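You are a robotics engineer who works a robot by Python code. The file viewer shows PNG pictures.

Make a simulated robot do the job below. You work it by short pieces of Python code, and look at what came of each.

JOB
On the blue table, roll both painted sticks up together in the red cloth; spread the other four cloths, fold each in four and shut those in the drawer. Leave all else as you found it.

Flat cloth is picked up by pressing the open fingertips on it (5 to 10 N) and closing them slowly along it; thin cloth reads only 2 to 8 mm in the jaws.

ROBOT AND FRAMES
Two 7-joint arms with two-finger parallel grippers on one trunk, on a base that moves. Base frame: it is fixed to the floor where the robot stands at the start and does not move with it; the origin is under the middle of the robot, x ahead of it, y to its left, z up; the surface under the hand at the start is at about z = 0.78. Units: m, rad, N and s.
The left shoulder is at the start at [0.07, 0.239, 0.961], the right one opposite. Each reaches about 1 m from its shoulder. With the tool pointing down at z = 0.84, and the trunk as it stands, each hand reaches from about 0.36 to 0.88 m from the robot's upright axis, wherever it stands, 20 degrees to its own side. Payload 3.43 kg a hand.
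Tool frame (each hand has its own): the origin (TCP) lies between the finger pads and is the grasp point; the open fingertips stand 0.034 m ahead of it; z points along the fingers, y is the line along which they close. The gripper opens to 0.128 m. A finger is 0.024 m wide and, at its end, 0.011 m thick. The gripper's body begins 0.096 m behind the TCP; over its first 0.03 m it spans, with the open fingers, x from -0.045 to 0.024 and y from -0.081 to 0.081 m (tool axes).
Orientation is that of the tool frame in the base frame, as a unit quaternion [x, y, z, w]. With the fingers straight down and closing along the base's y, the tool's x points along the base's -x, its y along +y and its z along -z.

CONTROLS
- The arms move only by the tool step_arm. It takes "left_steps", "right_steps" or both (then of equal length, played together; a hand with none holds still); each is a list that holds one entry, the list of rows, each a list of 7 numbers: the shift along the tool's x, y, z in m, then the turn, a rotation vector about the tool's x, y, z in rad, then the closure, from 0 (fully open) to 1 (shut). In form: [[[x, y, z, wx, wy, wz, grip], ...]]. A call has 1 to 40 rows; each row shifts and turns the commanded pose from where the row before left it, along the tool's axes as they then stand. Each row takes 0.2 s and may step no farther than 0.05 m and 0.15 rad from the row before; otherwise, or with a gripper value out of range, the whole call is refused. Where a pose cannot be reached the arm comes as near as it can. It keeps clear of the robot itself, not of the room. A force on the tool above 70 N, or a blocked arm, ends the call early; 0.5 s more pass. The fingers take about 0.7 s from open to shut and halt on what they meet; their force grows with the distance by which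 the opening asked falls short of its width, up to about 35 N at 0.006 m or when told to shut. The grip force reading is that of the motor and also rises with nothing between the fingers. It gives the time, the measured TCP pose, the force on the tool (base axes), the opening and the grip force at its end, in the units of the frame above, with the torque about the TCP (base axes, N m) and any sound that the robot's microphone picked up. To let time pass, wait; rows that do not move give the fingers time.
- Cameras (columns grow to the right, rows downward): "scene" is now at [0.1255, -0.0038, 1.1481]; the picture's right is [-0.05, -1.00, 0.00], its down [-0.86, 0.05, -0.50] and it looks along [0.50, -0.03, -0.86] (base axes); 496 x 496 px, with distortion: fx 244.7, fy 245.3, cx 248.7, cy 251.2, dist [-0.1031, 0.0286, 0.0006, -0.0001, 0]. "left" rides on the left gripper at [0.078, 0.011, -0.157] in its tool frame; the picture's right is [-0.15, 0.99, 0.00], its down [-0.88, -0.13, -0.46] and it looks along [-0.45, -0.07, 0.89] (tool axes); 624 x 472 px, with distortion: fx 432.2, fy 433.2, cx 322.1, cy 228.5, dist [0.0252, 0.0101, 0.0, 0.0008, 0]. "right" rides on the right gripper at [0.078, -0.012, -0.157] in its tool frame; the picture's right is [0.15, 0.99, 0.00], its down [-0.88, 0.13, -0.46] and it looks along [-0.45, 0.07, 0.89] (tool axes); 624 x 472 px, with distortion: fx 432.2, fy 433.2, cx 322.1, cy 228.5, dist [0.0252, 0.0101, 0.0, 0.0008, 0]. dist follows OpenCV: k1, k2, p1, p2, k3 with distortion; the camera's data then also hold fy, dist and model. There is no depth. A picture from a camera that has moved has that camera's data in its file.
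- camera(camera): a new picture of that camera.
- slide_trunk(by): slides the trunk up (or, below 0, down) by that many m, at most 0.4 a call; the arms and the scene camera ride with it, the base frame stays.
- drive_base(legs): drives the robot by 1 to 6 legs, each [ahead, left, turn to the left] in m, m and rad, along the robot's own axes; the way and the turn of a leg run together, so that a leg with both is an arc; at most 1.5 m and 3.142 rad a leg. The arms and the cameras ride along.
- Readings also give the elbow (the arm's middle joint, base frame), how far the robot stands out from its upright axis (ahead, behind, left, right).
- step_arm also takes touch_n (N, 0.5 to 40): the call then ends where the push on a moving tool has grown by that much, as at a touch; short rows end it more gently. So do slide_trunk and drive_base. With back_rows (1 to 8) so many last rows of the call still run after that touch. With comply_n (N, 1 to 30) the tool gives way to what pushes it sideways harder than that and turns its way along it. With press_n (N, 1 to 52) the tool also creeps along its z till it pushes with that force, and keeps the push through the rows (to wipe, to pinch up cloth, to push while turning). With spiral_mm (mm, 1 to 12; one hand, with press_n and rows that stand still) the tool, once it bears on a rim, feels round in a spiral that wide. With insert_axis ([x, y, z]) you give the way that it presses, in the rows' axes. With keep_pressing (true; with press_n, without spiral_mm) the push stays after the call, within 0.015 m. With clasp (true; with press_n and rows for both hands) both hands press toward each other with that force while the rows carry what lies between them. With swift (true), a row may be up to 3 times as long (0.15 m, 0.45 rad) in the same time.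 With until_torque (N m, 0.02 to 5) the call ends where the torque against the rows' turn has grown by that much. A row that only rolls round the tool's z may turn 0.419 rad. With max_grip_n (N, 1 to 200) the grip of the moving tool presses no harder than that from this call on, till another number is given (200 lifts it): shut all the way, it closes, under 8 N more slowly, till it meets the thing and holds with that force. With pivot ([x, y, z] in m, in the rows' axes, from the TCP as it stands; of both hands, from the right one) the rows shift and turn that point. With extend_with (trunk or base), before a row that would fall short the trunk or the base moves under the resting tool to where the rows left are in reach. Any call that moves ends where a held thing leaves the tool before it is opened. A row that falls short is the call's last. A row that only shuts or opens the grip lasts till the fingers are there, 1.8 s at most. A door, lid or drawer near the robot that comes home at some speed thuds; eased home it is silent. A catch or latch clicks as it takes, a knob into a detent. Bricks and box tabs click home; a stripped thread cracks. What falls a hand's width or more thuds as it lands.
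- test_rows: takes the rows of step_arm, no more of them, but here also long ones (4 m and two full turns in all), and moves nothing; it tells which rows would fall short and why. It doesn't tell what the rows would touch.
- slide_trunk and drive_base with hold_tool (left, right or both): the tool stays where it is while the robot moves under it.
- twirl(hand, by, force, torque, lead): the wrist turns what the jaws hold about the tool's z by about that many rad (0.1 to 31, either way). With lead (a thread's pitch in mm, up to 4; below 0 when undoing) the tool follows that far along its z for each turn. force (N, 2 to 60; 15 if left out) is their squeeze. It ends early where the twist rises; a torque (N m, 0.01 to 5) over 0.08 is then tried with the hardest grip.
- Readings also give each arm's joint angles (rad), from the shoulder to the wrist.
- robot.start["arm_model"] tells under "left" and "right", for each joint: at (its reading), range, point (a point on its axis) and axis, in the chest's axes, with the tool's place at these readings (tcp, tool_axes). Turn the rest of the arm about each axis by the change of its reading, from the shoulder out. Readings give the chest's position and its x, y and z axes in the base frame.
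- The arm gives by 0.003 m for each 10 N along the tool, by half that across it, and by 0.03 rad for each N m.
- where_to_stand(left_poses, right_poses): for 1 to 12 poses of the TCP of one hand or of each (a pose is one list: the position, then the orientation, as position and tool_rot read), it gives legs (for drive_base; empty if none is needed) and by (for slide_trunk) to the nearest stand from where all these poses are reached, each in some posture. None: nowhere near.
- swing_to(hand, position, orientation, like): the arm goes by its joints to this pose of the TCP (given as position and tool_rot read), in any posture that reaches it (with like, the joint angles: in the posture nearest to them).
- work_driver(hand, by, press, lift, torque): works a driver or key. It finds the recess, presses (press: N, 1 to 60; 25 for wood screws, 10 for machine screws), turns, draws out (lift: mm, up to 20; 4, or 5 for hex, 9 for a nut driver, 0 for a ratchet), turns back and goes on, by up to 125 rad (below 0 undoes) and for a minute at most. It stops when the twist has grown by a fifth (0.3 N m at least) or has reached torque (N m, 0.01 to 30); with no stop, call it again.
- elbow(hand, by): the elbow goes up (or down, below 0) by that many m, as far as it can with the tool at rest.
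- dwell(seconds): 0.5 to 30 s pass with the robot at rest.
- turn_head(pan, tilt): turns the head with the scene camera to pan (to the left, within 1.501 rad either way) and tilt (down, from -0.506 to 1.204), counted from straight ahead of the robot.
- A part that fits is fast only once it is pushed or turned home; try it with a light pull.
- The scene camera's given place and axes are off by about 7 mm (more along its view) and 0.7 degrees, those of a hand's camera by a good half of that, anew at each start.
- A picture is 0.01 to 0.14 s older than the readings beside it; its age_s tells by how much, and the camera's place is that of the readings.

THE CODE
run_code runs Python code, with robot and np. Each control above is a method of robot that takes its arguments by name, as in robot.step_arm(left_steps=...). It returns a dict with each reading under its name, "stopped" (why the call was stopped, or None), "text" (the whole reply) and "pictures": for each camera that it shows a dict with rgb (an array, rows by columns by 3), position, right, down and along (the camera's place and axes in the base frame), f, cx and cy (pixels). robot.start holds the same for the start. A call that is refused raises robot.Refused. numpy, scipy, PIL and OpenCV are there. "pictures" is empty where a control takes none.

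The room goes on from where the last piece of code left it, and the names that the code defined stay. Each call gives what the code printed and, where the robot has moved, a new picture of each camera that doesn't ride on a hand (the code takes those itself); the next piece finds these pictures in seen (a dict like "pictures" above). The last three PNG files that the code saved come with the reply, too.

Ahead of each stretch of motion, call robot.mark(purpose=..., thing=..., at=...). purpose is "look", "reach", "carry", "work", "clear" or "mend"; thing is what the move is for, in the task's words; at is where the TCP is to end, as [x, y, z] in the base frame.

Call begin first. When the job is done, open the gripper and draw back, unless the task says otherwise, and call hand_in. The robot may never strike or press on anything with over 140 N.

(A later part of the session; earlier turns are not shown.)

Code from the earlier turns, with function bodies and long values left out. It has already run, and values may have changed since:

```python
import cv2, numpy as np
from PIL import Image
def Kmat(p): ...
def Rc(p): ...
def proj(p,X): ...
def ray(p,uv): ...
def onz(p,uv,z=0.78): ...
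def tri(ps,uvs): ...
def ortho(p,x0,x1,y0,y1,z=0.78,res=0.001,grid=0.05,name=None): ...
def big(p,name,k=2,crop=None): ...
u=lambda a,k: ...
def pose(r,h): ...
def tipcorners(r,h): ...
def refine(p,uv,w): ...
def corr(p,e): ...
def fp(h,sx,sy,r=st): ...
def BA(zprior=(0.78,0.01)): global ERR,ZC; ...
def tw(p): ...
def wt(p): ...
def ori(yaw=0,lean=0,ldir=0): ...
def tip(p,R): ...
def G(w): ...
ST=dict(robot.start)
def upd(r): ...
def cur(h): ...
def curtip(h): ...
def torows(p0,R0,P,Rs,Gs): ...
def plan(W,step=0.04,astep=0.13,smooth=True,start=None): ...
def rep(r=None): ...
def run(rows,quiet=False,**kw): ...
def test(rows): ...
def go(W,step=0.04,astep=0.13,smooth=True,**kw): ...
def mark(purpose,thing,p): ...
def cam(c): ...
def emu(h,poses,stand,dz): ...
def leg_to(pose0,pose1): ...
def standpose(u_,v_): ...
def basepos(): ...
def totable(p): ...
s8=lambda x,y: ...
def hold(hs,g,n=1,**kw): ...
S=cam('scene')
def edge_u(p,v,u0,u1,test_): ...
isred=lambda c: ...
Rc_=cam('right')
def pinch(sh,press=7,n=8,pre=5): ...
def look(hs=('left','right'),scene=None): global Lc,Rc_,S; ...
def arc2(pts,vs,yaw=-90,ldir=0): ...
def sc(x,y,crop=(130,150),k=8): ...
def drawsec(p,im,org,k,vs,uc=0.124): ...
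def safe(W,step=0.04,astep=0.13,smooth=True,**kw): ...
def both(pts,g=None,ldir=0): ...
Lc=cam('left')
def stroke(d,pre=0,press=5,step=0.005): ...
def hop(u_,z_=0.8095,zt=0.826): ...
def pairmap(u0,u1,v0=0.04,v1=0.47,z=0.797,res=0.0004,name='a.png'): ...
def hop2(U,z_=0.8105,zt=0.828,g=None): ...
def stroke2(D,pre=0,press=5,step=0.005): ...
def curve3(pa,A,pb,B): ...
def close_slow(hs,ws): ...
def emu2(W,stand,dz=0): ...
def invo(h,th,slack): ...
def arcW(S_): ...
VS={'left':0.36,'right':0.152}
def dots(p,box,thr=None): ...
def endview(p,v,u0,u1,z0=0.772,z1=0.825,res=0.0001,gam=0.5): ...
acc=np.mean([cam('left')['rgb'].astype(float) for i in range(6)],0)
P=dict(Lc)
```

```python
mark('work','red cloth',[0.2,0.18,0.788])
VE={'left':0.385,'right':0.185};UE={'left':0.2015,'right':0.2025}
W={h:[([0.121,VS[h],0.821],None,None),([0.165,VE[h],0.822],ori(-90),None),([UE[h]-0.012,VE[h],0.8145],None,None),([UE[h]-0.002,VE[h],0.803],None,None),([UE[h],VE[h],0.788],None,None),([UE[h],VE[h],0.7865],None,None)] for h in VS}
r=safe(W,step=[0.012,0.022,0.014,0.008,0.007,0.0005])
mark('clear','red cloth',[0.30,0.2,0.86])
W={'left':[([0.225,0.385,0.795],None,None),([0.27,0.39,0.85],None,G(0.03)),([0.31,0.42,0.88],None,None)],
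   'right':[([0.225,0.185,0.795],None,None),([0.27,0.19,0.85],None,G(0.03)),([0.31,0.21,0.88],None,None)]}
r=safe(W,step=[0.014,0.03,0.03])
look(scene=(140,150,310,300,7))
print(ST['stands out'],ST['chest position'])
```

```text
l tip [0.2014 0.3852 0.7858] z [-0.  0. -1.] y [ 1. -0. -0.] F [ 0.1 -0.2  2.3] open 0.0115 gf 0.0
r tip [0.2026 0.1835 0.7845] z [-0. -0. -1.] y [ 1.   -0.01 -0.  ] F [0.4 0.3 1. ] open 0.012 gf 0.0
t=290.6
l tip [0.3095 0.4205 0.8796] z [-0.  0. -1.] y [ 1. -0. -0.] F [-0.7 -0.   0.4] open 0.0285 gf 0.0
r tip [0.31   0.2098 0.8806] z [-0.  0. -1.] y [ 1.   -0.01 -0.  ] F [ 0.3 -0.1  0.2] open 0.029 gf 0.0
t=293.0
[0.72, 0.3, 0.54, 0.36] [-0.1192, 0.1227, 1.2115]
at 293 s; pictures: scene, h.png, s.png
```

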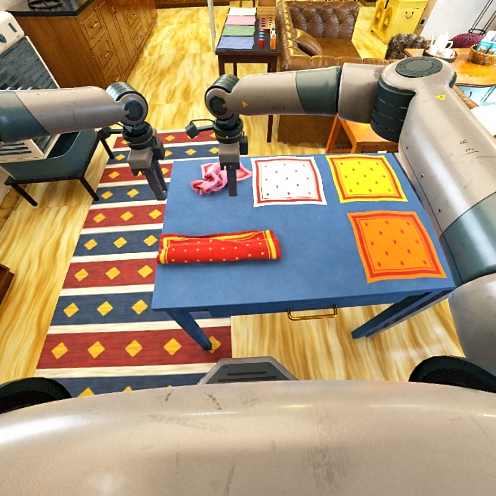

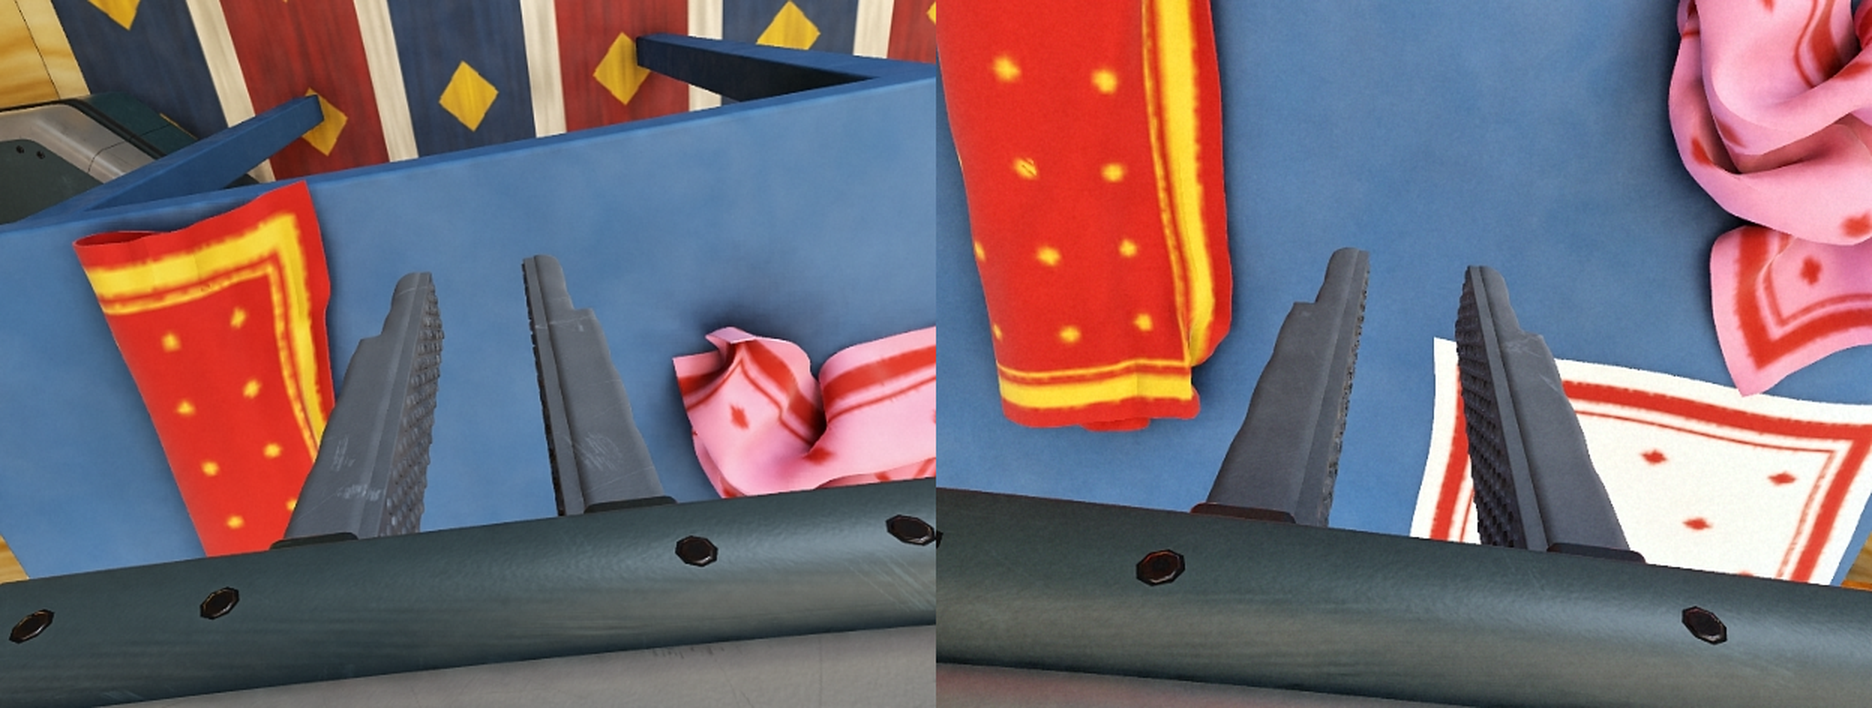

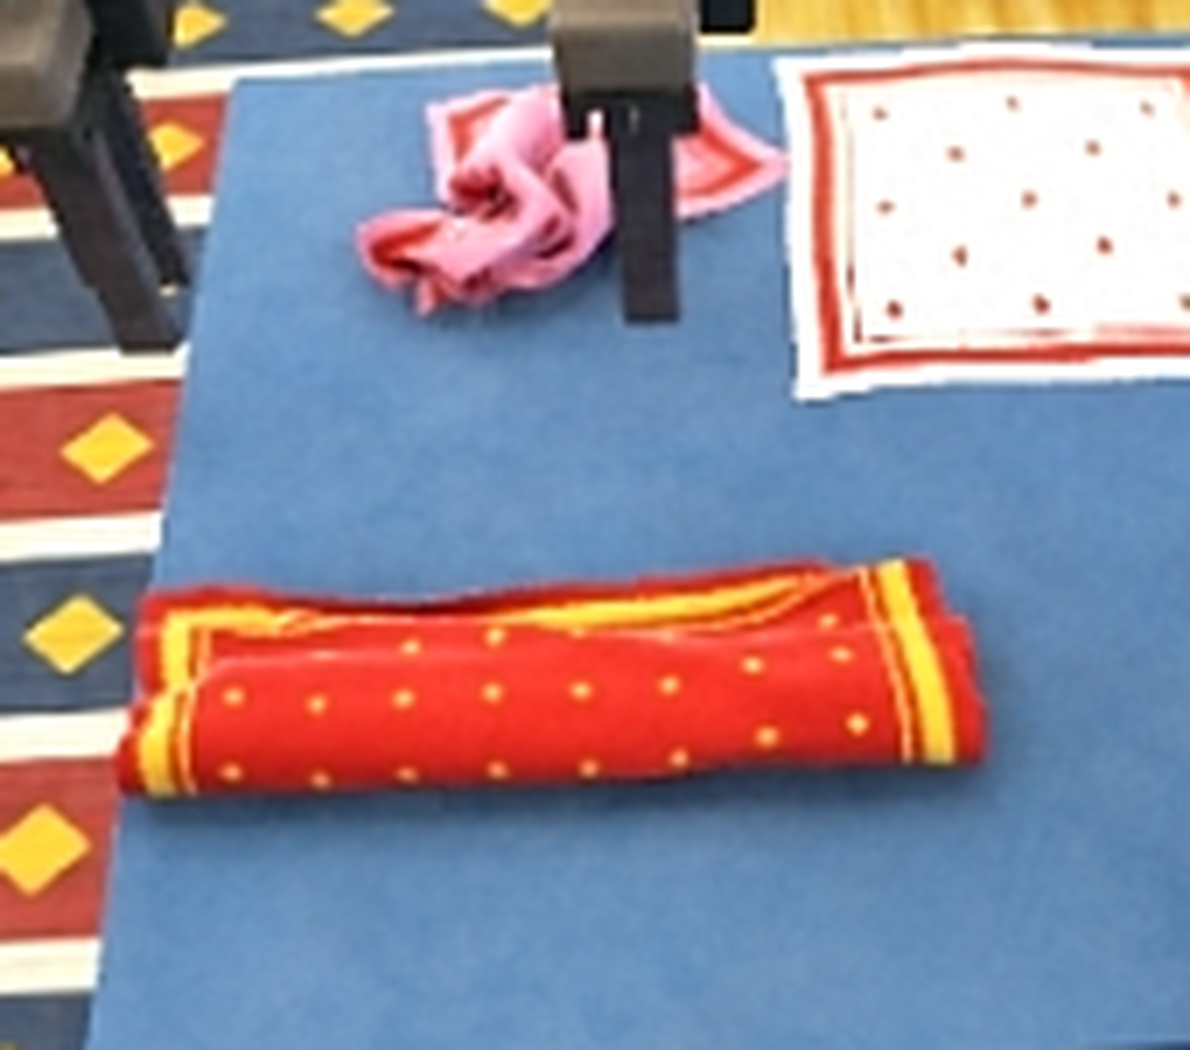

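```python
pairmap(0.09,0.26,v0=0.05,v1=0.47,z=0.795,res=0.0004)
PK=[dict(Lc),dict(Rc_),dict(S)]
```

```text
at 293 s; pictures: a.png
```

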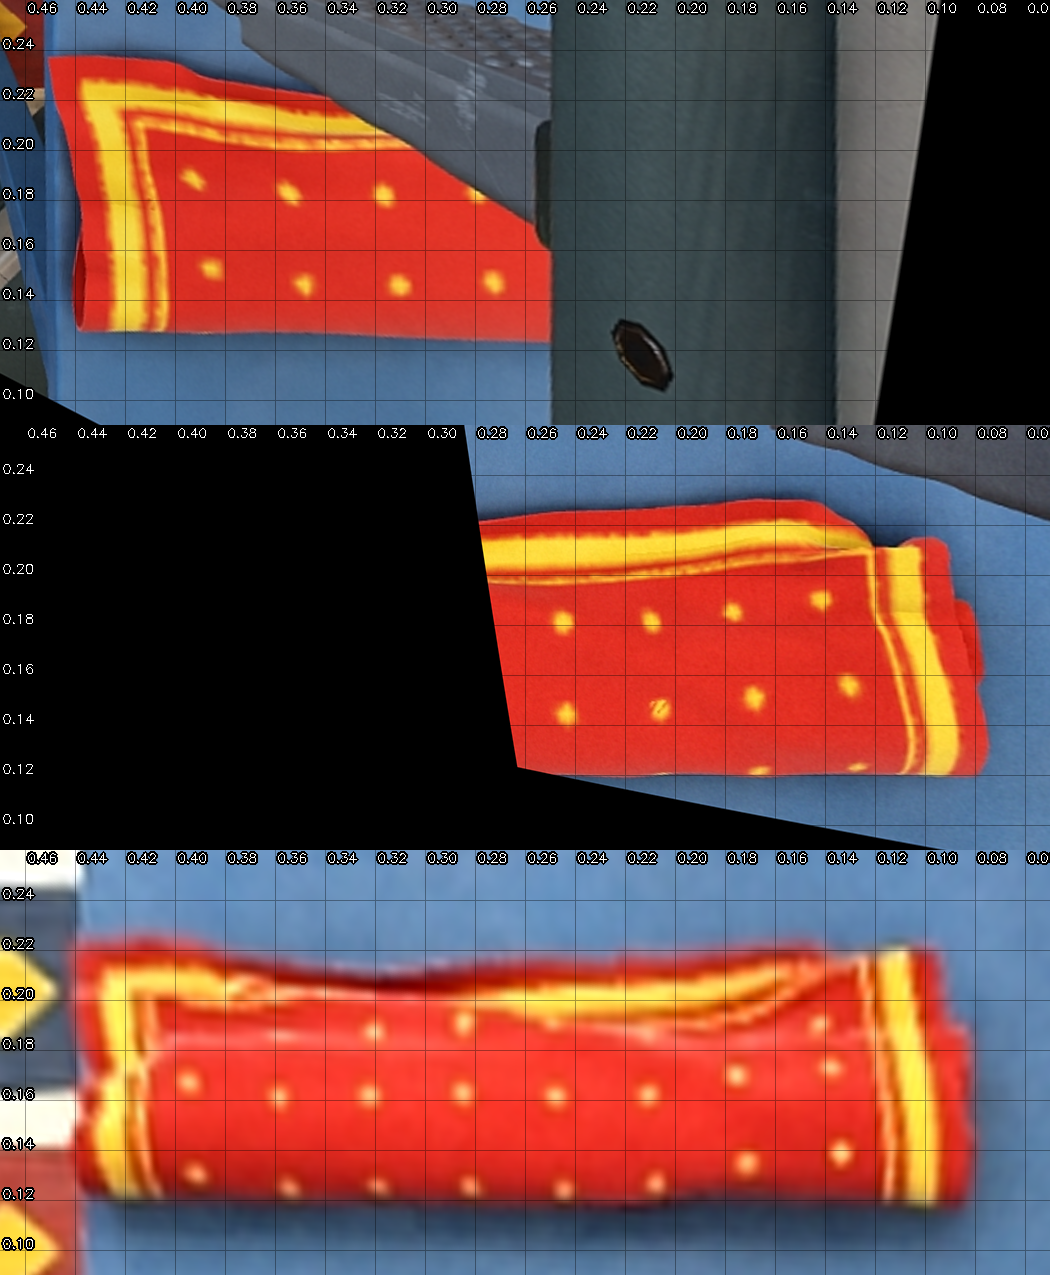

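```python
mark('mend','red cloth',[0.094,0.152,0.807])
U0={'left':0.153,'right':0.150}
W={h:[([0.18,VS[h],0.835],ori(-90),G(0.012)),([U0[h],VS[h],0.82],None,None),([U0[h],VS[h],0.8095],None,None)] for h in VS}
r=safe(W,step=[0.035,0.018,0.007])
r=stroke2({'left':-0.056,'right':-0.056},pre=3,press=6,step=0.005)
look(scene=(140,190,310,300,7))
pairmap(0.06,0.23,v0=0.05,v1=0.47,z=0.795,res=0.0004)
```

```text
l tip [0.1531 0.3593 0.8093] z [-0.  0. -1.] y [ 1.  0. -0.] F [-0.6  0.1  1.1] open 0.0115 gf 0.0
r tip [0.15   0.152  0.8086] z [-0. -0. -1.] y [ 1.  0. -0.] F [ 0.5 -0.4  0.5] open 0.0126 gf 0.0
t=296.2
l tip [0.0976 0.3589 0.8079] z [ 0. -0. -1.] y [1. 0. 0.] F [-1.1  0.2  4.9] open 0.0113 gf 0.1
r tip [0.0932 0.152  0.8074] z [ 0. -0. -1.] y [1. 0. 0.] F [-1.   0.1  4.5] open 0.0126 gf 0.0
at 300 s; pictures: scene, h.png, s.png, a.png
```

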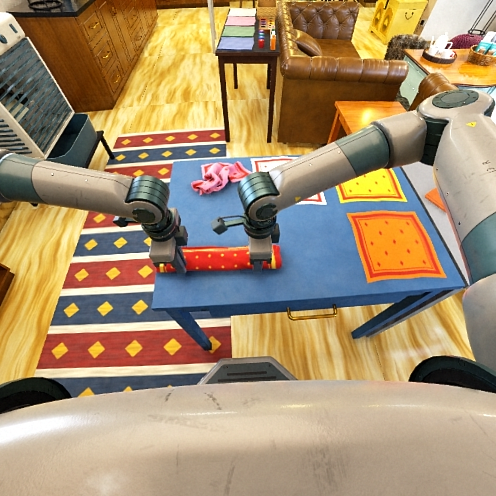

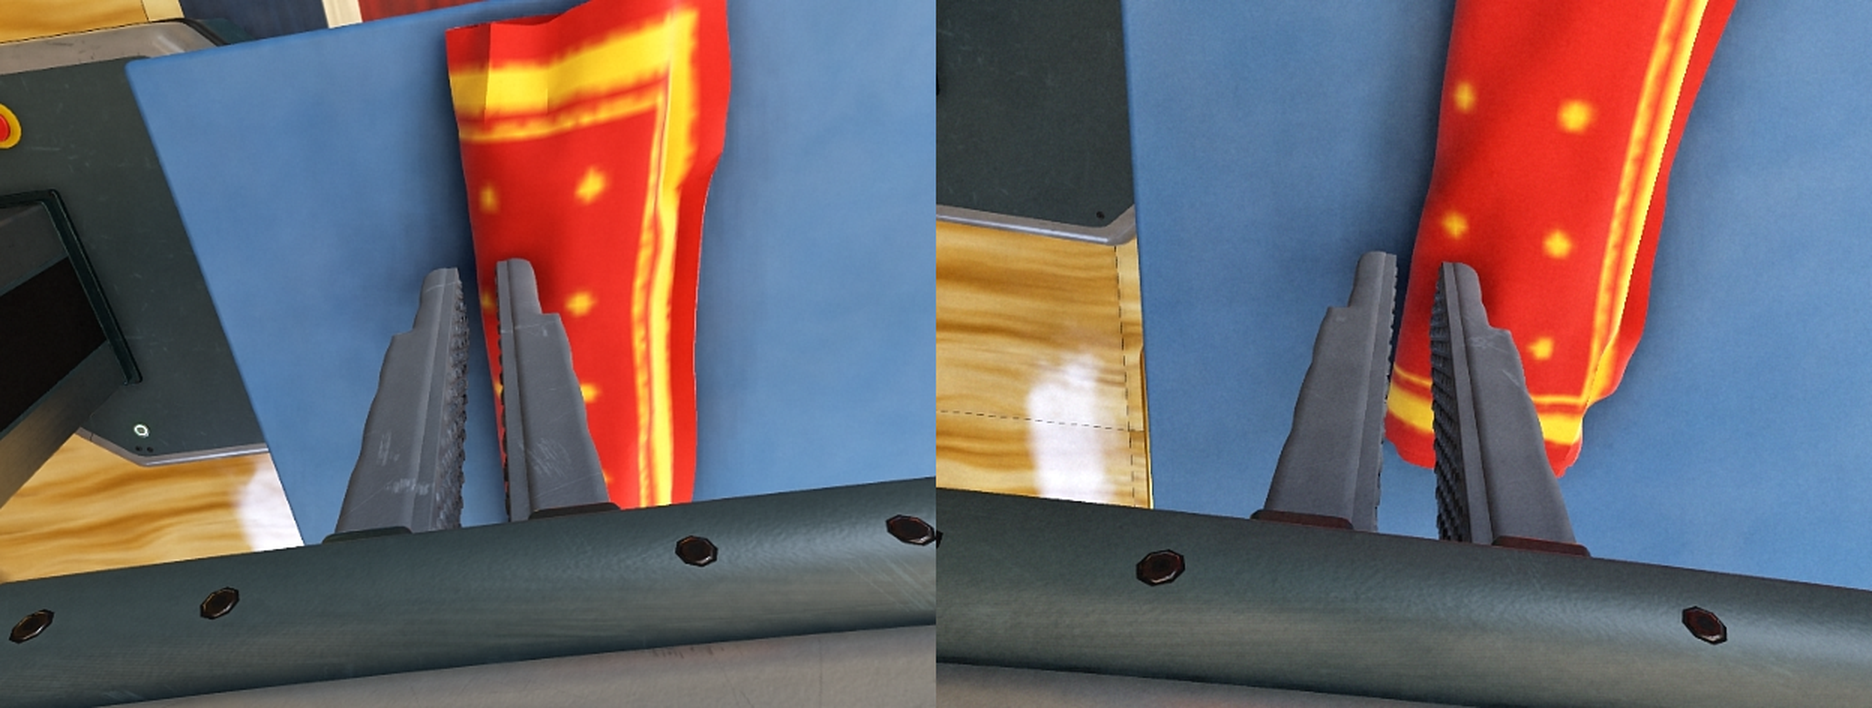

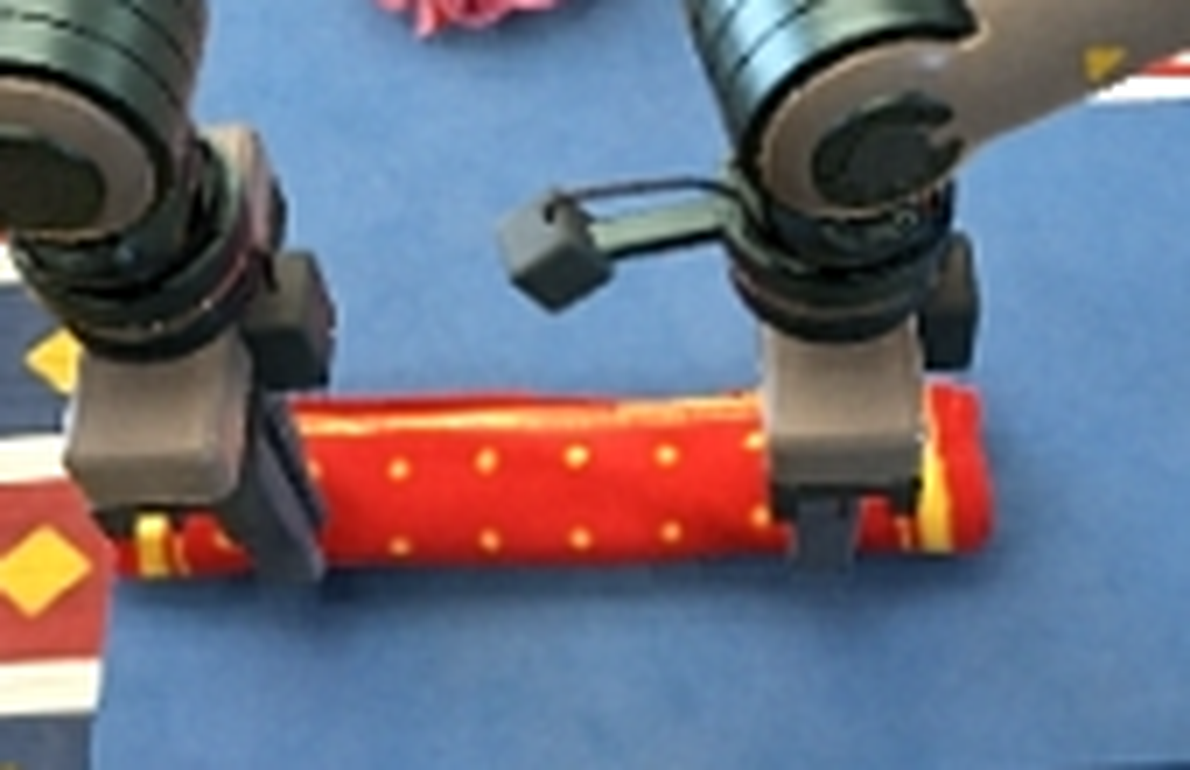

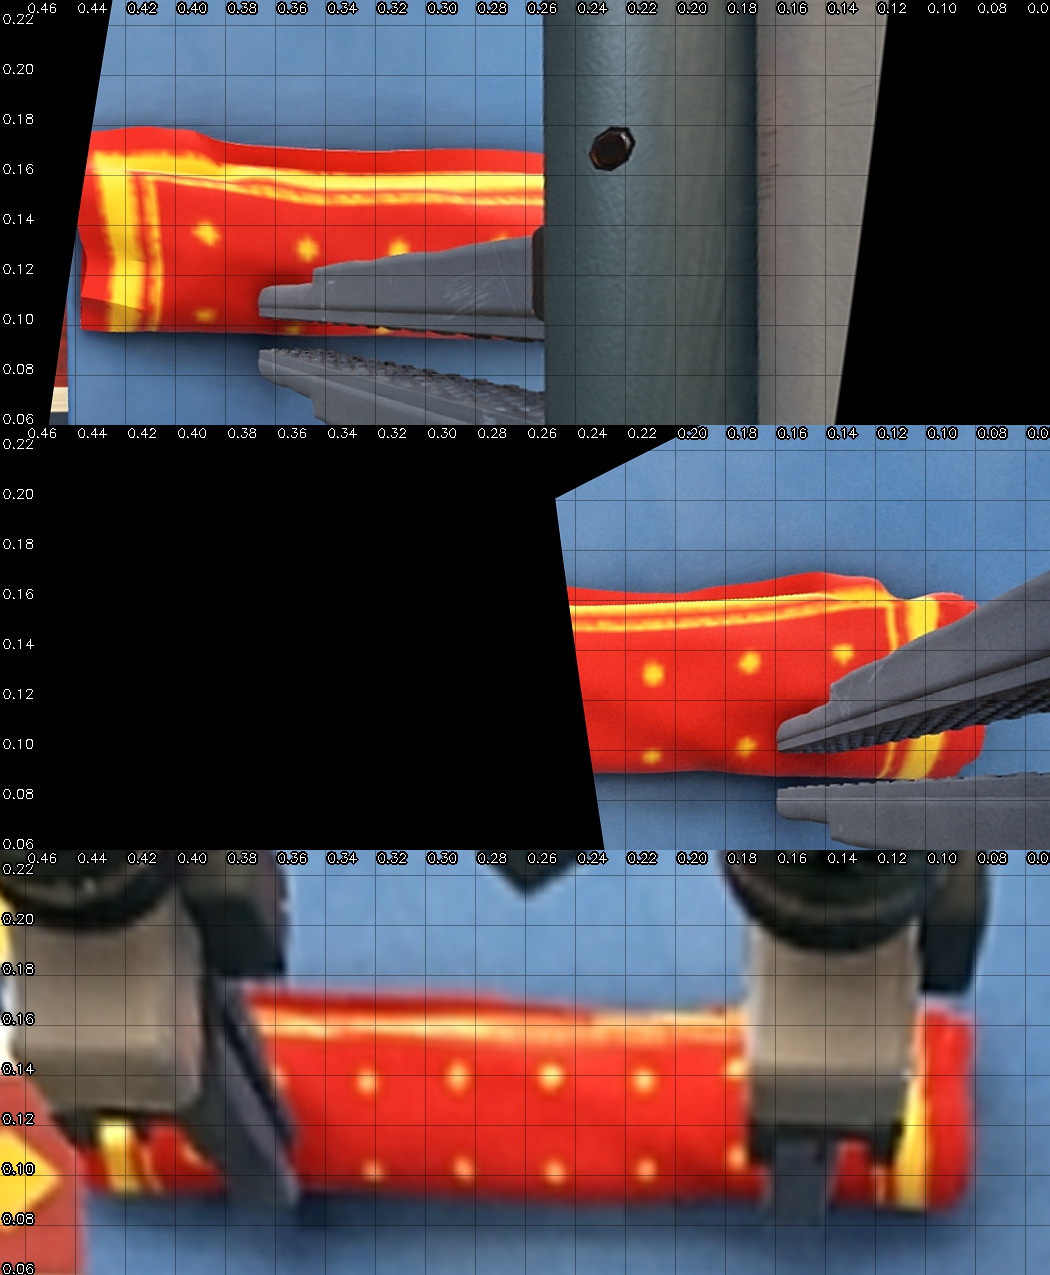

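```python
mark('clear','red cloth',[0.13,0.17,0.85])
W={'left':[([0.0976,0.359,0.835],None,None),([0.14,0.38,0.86],ori(-90),G(0.03))],
   'right':[([0.0932,0.152,0.835],None,None),([0.14,0.17,0.86],ori(-90),G(0.03))]}
r=safe(W,step=[0.015,0.03])
look(scene=(140,150,310,300,7))
pairmap(0.06,0.23,v0=0.05,v1=0.47,z=0.795,res=0.0004)
```

```text
l tip [0.1397 0.3807 0.8588] z [ 0.  0. -1.] y [ 1. -0.  0.] F [-0.3 -0.4  0.4] open 0.0304 gf 0.1
r tip [0.1407 0.1698 0.8583] z [-0.  0. -1.] y [ 1.  0. -0.] F [ 0.1 -0.2 -0.1] open 0.0306 gf 0.0
t=301.8
at 302 s; pictures: scene, h.png, s.png, a.png
```

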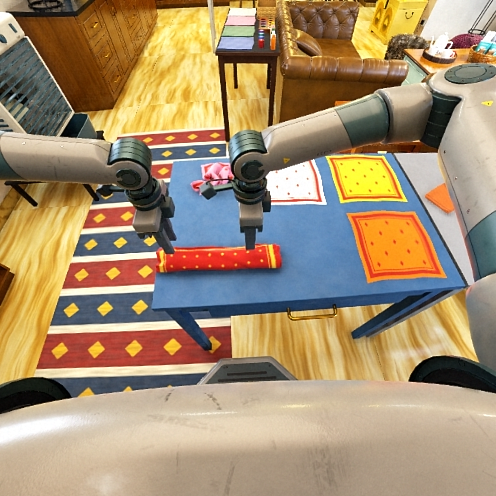

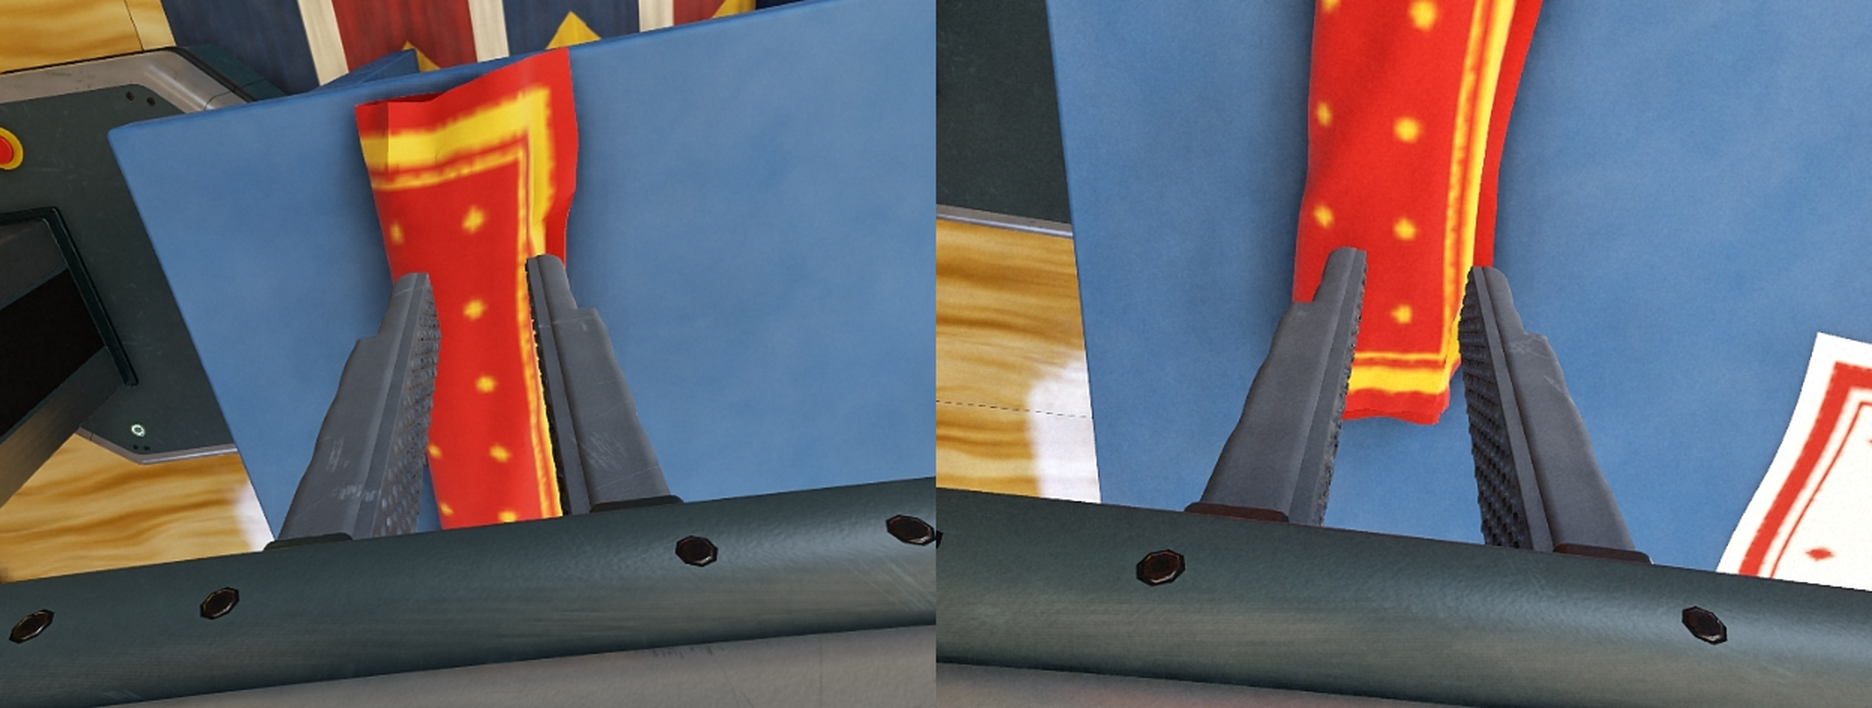

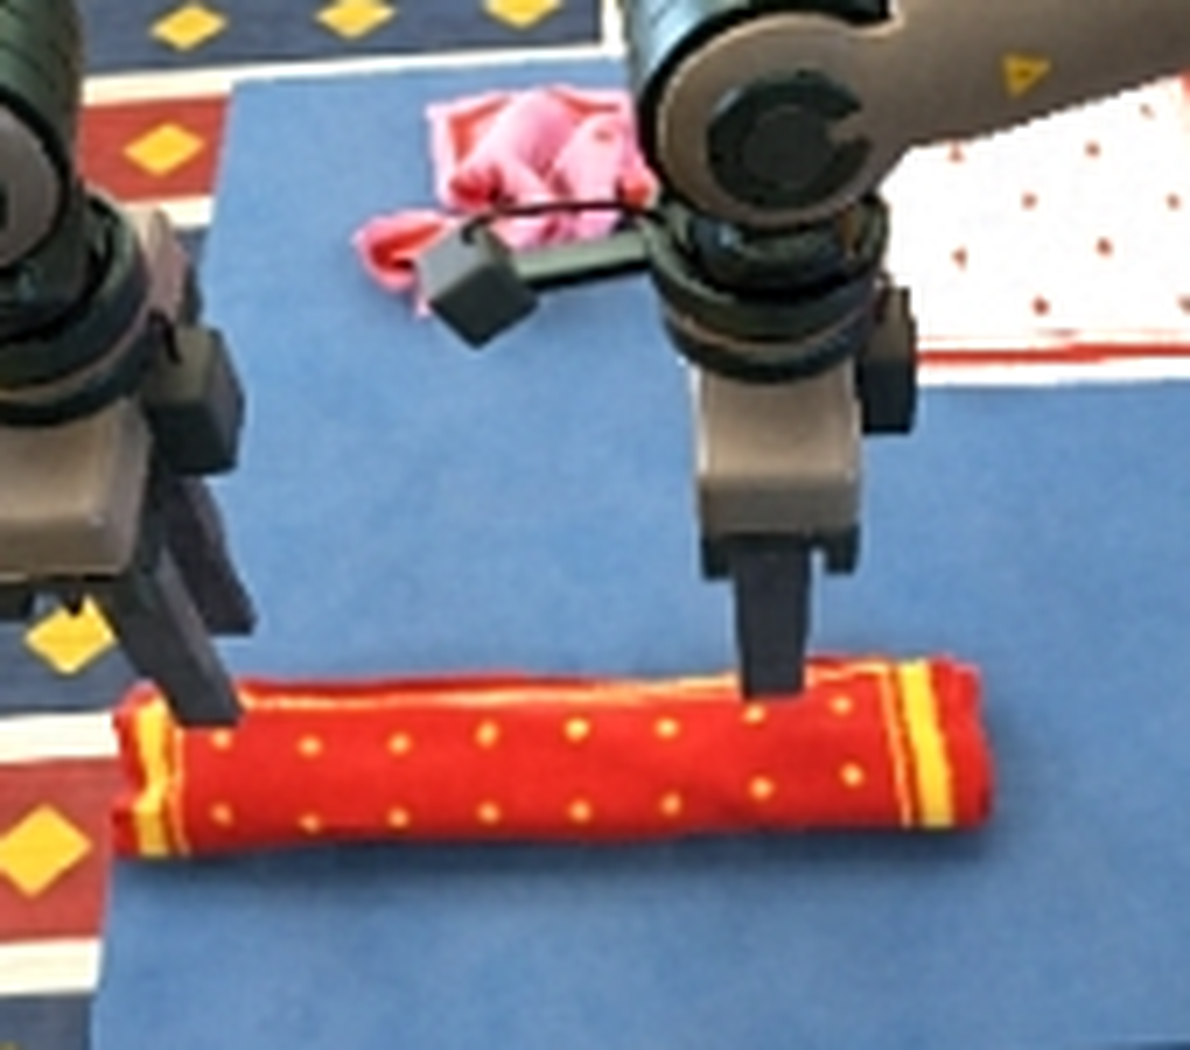

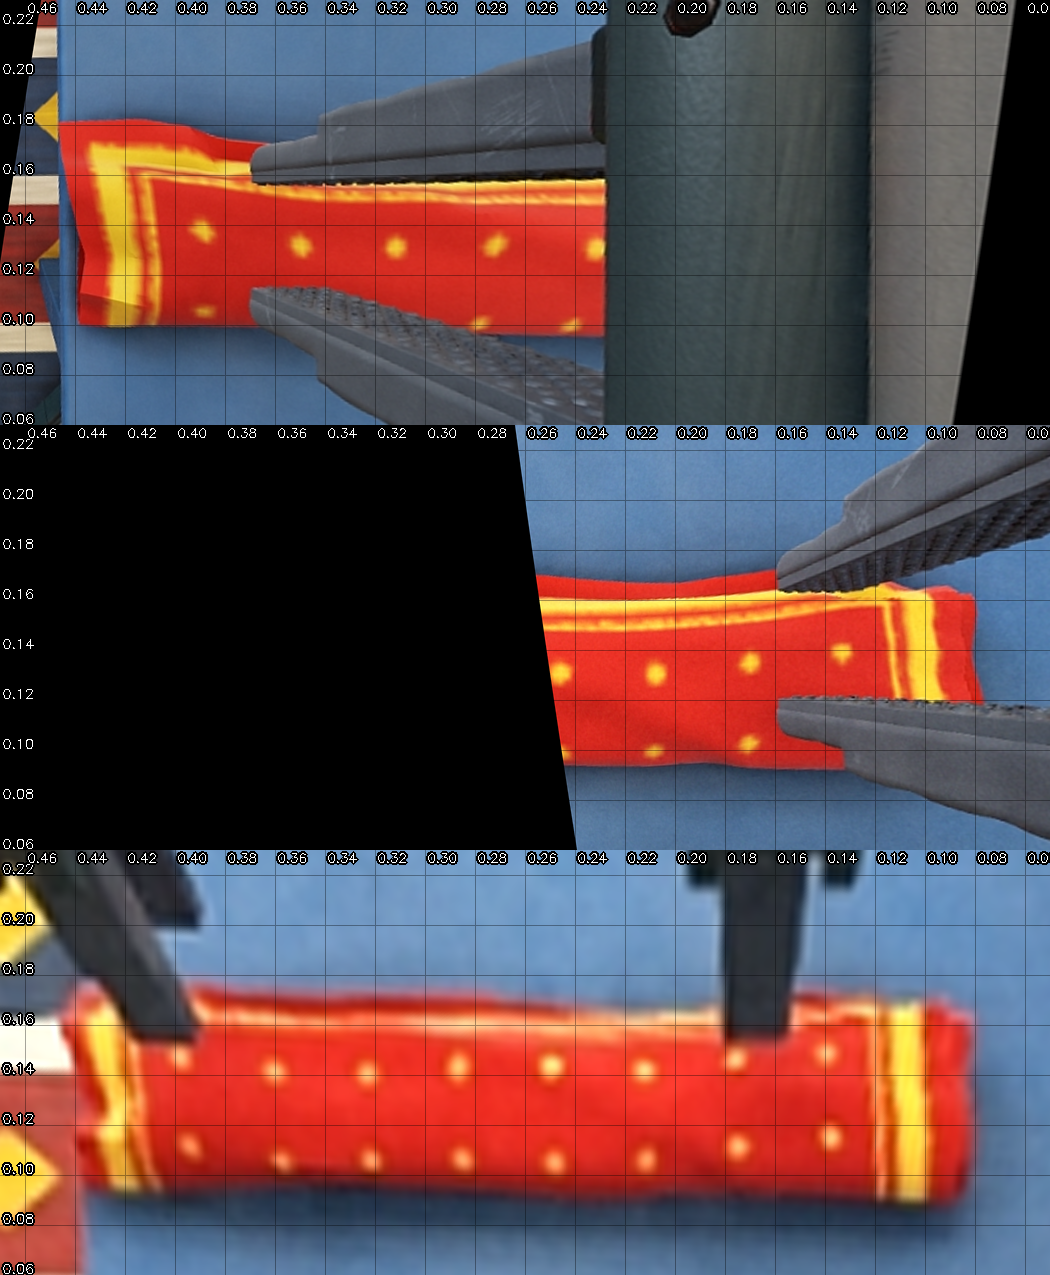

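```python
for z in (0.2,0.25,0.3):
    print(z,onz(Lc,np.array([[115,460],[240,450],[135,385],[62,210]])/1.5,z).round(3).tolist())
def WW(pts,l=0,ld=180): return {h:[([u_,v_,z_],ori(-90,l,ld),None) for u_,v_,z_ in pts[h]] for h in pts}
for st in [(-0.22,0.08),(-0.2,0.1)]:
  for dz in (0,-0.12):
    for l in (0,15):
        t=emu2(WW({'left':[(0.45,0.39,0.85),(0.50,0.39,0.785),(0.55,0.39,0.785)],'right':[(0.45,0.19,0.85),(0.5,0.19,0.785),(0.55,0.19,0.785)]},l),st,dz)
        print(st,dz,l,t[:330].replace('\n',' || '))
```

```text
0.2 [[-0.527, -0.085, 0.2], [-0.325, -0.098, 0.2], [-0.443, 0.043, 0.2], [-0.431, 0.312, 0.2]]
0.25 [[-0.488, -0.053, 0.25], [-0.297, -0.065, 0.25], [-0.408, 0.067, 0.25], [-0.397, 0.321, 0.25]]
0.3 [[-0.448, -0.021, 0.3], [-0.269, -0.032, 0.3], [-0.373, 0.092, 0.3], [-0.363, 0.33, 0.3]]
(-0.22, 0.08) 0 0 right hand would fall short: row 3 (row 3: joint 2 at its end (1 is at the shoulder); short by 0.035 m and 0.0 rad; no clear posture reaches the last pose from here; it does with the base 0.1 m ahead and 0.0 to the left; it does with the tool turned by [0.401, -0.332, 0.0] rad about the base axes; with extend_with the robot look
(-0.22, 0.08) 0 15 every row is in reach
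(-0.22, 0.08) -0.12 0 right hand would fall short: row 3 (row 3: joint 2 at its end (1 is at the shoulder); short by 0.017 m and 0.0 rad; no clear posture reaches the last pose from here; it does with the base 0.1 m ahead and 0.0 to the left; it does with the tool turned by [0.401, -0.332, 0.0] rad about the base axes; with extend_with the robot look
(-0.22, 0.08) -0.12 15 every row is in reach
(-0.2, 0.1) 0 0 right hand would fall short: row 3 (row 3: the arm is stretched; short by 0.004 m and 0.0 rad; the last pose is in reach with the trunk moved by -0.05 m; with extend_with the robot looks for a place from which the rows are in reach)
(-0.2, 0.1) 0 15 every row is in reach
(-0.2, 0.1) -0.12 0 every row is in reach
(-0.2, 0.1) -0.12 15 every row is in reach
at 302 s; pictures: scene
```

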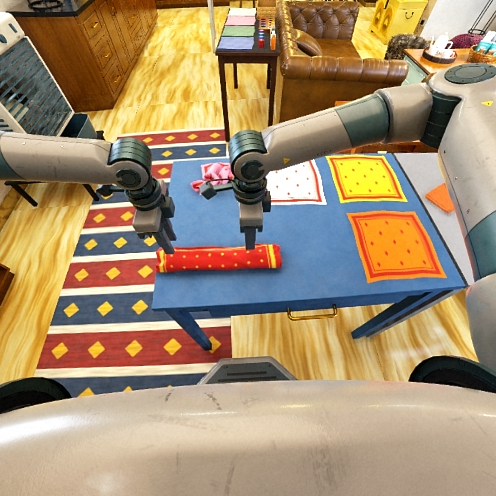

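```python
mark('reach','pink cloth',[0.45,0.2,0.88])
r=upd(robot.drive_base(legs=[leg_to(np.array(ST['robot x, y, heading']),standpose(-0.21,0.09))]));print(r['stopped'],basepos());rep(r)
r=safe({'left':[([0.47,0.385,0.885],ori(-90),G(0.05))],'right':[([0.47,0.165,0.885],ori(-90),G(0.05))]},step=0.04)
look(scene=(90,170,260,300,7))
pairmap(0.36,0.60,v0=0.10,v1=0.42,z=0.795,res=0.0004)
PK+=[dict(Lc),dict(Rc_),dict(S)]
```

```text
None [-0.207  0.095 -0.054]
l tip [0.2771 0.2747 0.8571] z [ 0.  0. -1.] y [ 1. -0.  0.] F [-0.2 -0.1  0.7] open 0.0304 gf 0.1
r tip [0.2781 0.0638 0.8568] z [-0.  0. -1.] y [ 1.  0. -0.] F [-0.7  0.1  0.3] open 0.0306 gf 0.1
l tip [0.4687 0.3849 0.8865] z [ 0.  0. -1.] y [ 1. -0.  0.] F [-0.3 -0.2  0.2] open 0.0492 gf 0.0
r tip [0.4693 0.1649 0.886 ] z [-0.01 -0.   -1.  ] y [ 1.    0.   -0.01] F [-0.1 -0.4  0.4] open 0.0497 gf 0.1
t=307.1
at 307 s; pictures: scene, h.png, s.png, a.png
```

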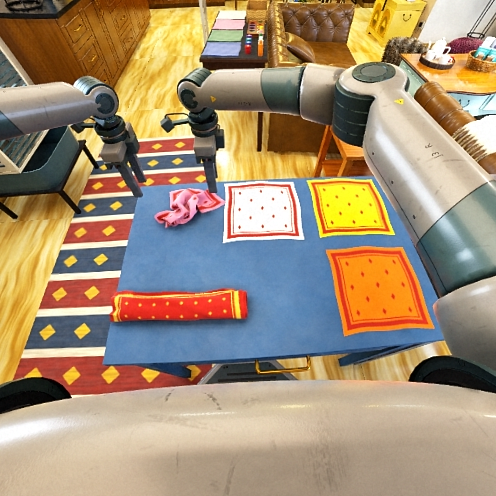

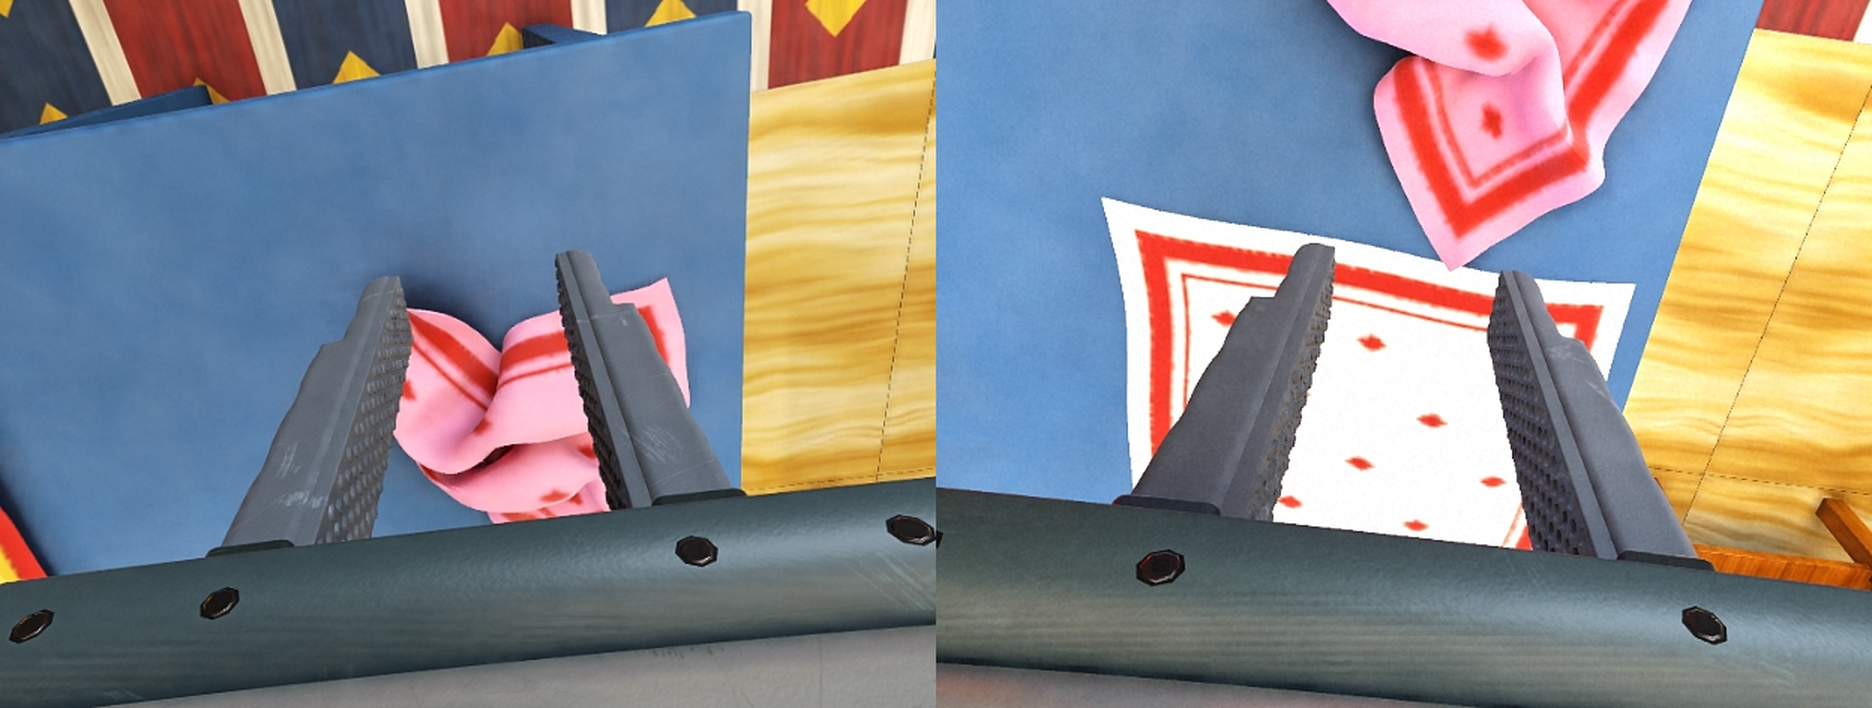

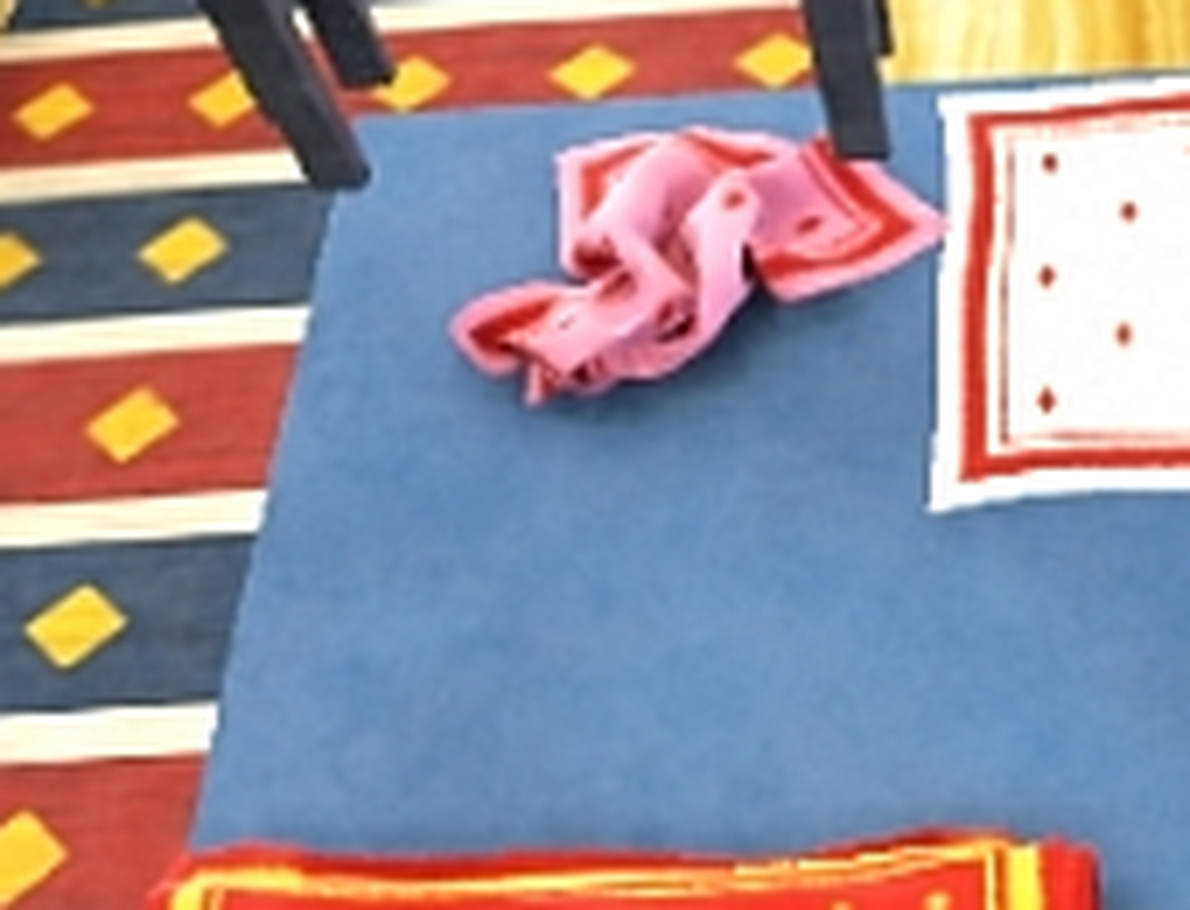

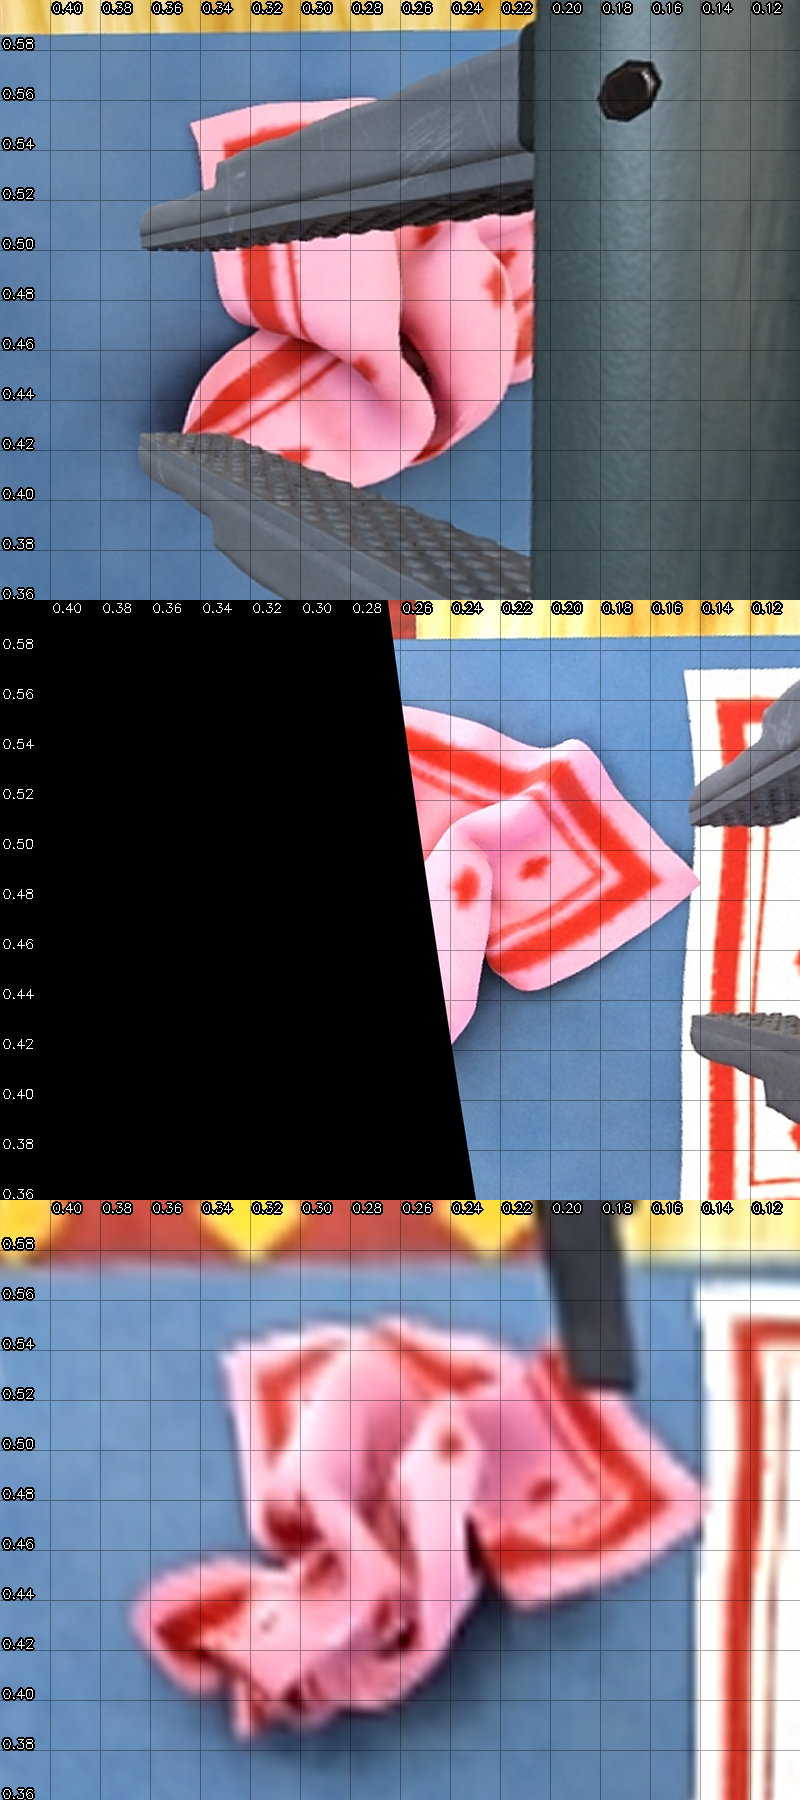

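```python
a=ortho(Rc_,0.43,0.57,0.12,0.26,z=0.782,res=0.0002,grid=0.01)
b=ortho(Lc,0.45,0.59,0.24,0.38,z=0.782,res=0.0002,grid=0.01)
c_=ortho(S,0.45,0.59,0.24,0.38,z=0.782,res=0.0002,grid=0.01)
d=ortho(S,0.43,0.57,0.12,0.26,z=0.782,res=0.0002,grid=0.01)
Image.fromarray(np.vstack([np.hstack([b,a]),np.hstack([c_,d])])).save('a.png')
print('B',tri([Lc,S],[np.array([666,278])/1.5-0.17,[90+557/7-0.43,170+157/7-0.43]]))
print('A',tri([Rc_,S],[np.array([1453-936,270])/1.5-0.17,[90+950/7-0.43,170+224/7-0.43]]))
print('A2',tri([Rc_,PK[1]],[np.array([1453-936,270])/1.5-0.17,np.array([1742-936,396])/1.5-0.17]))
```

```text
B (array([0.55434705, 0.33650096, 0.77782296]), [0.0006, 0.0006])
A (array([0.48930673, 0.13654536, 0.78424264]), [0.0001, 0.0001])
A2 (array([0.49007955, 0.13332261, 0.77662297]), [0.0003, 0.0003])
at 307 s; pictures: a.png
```

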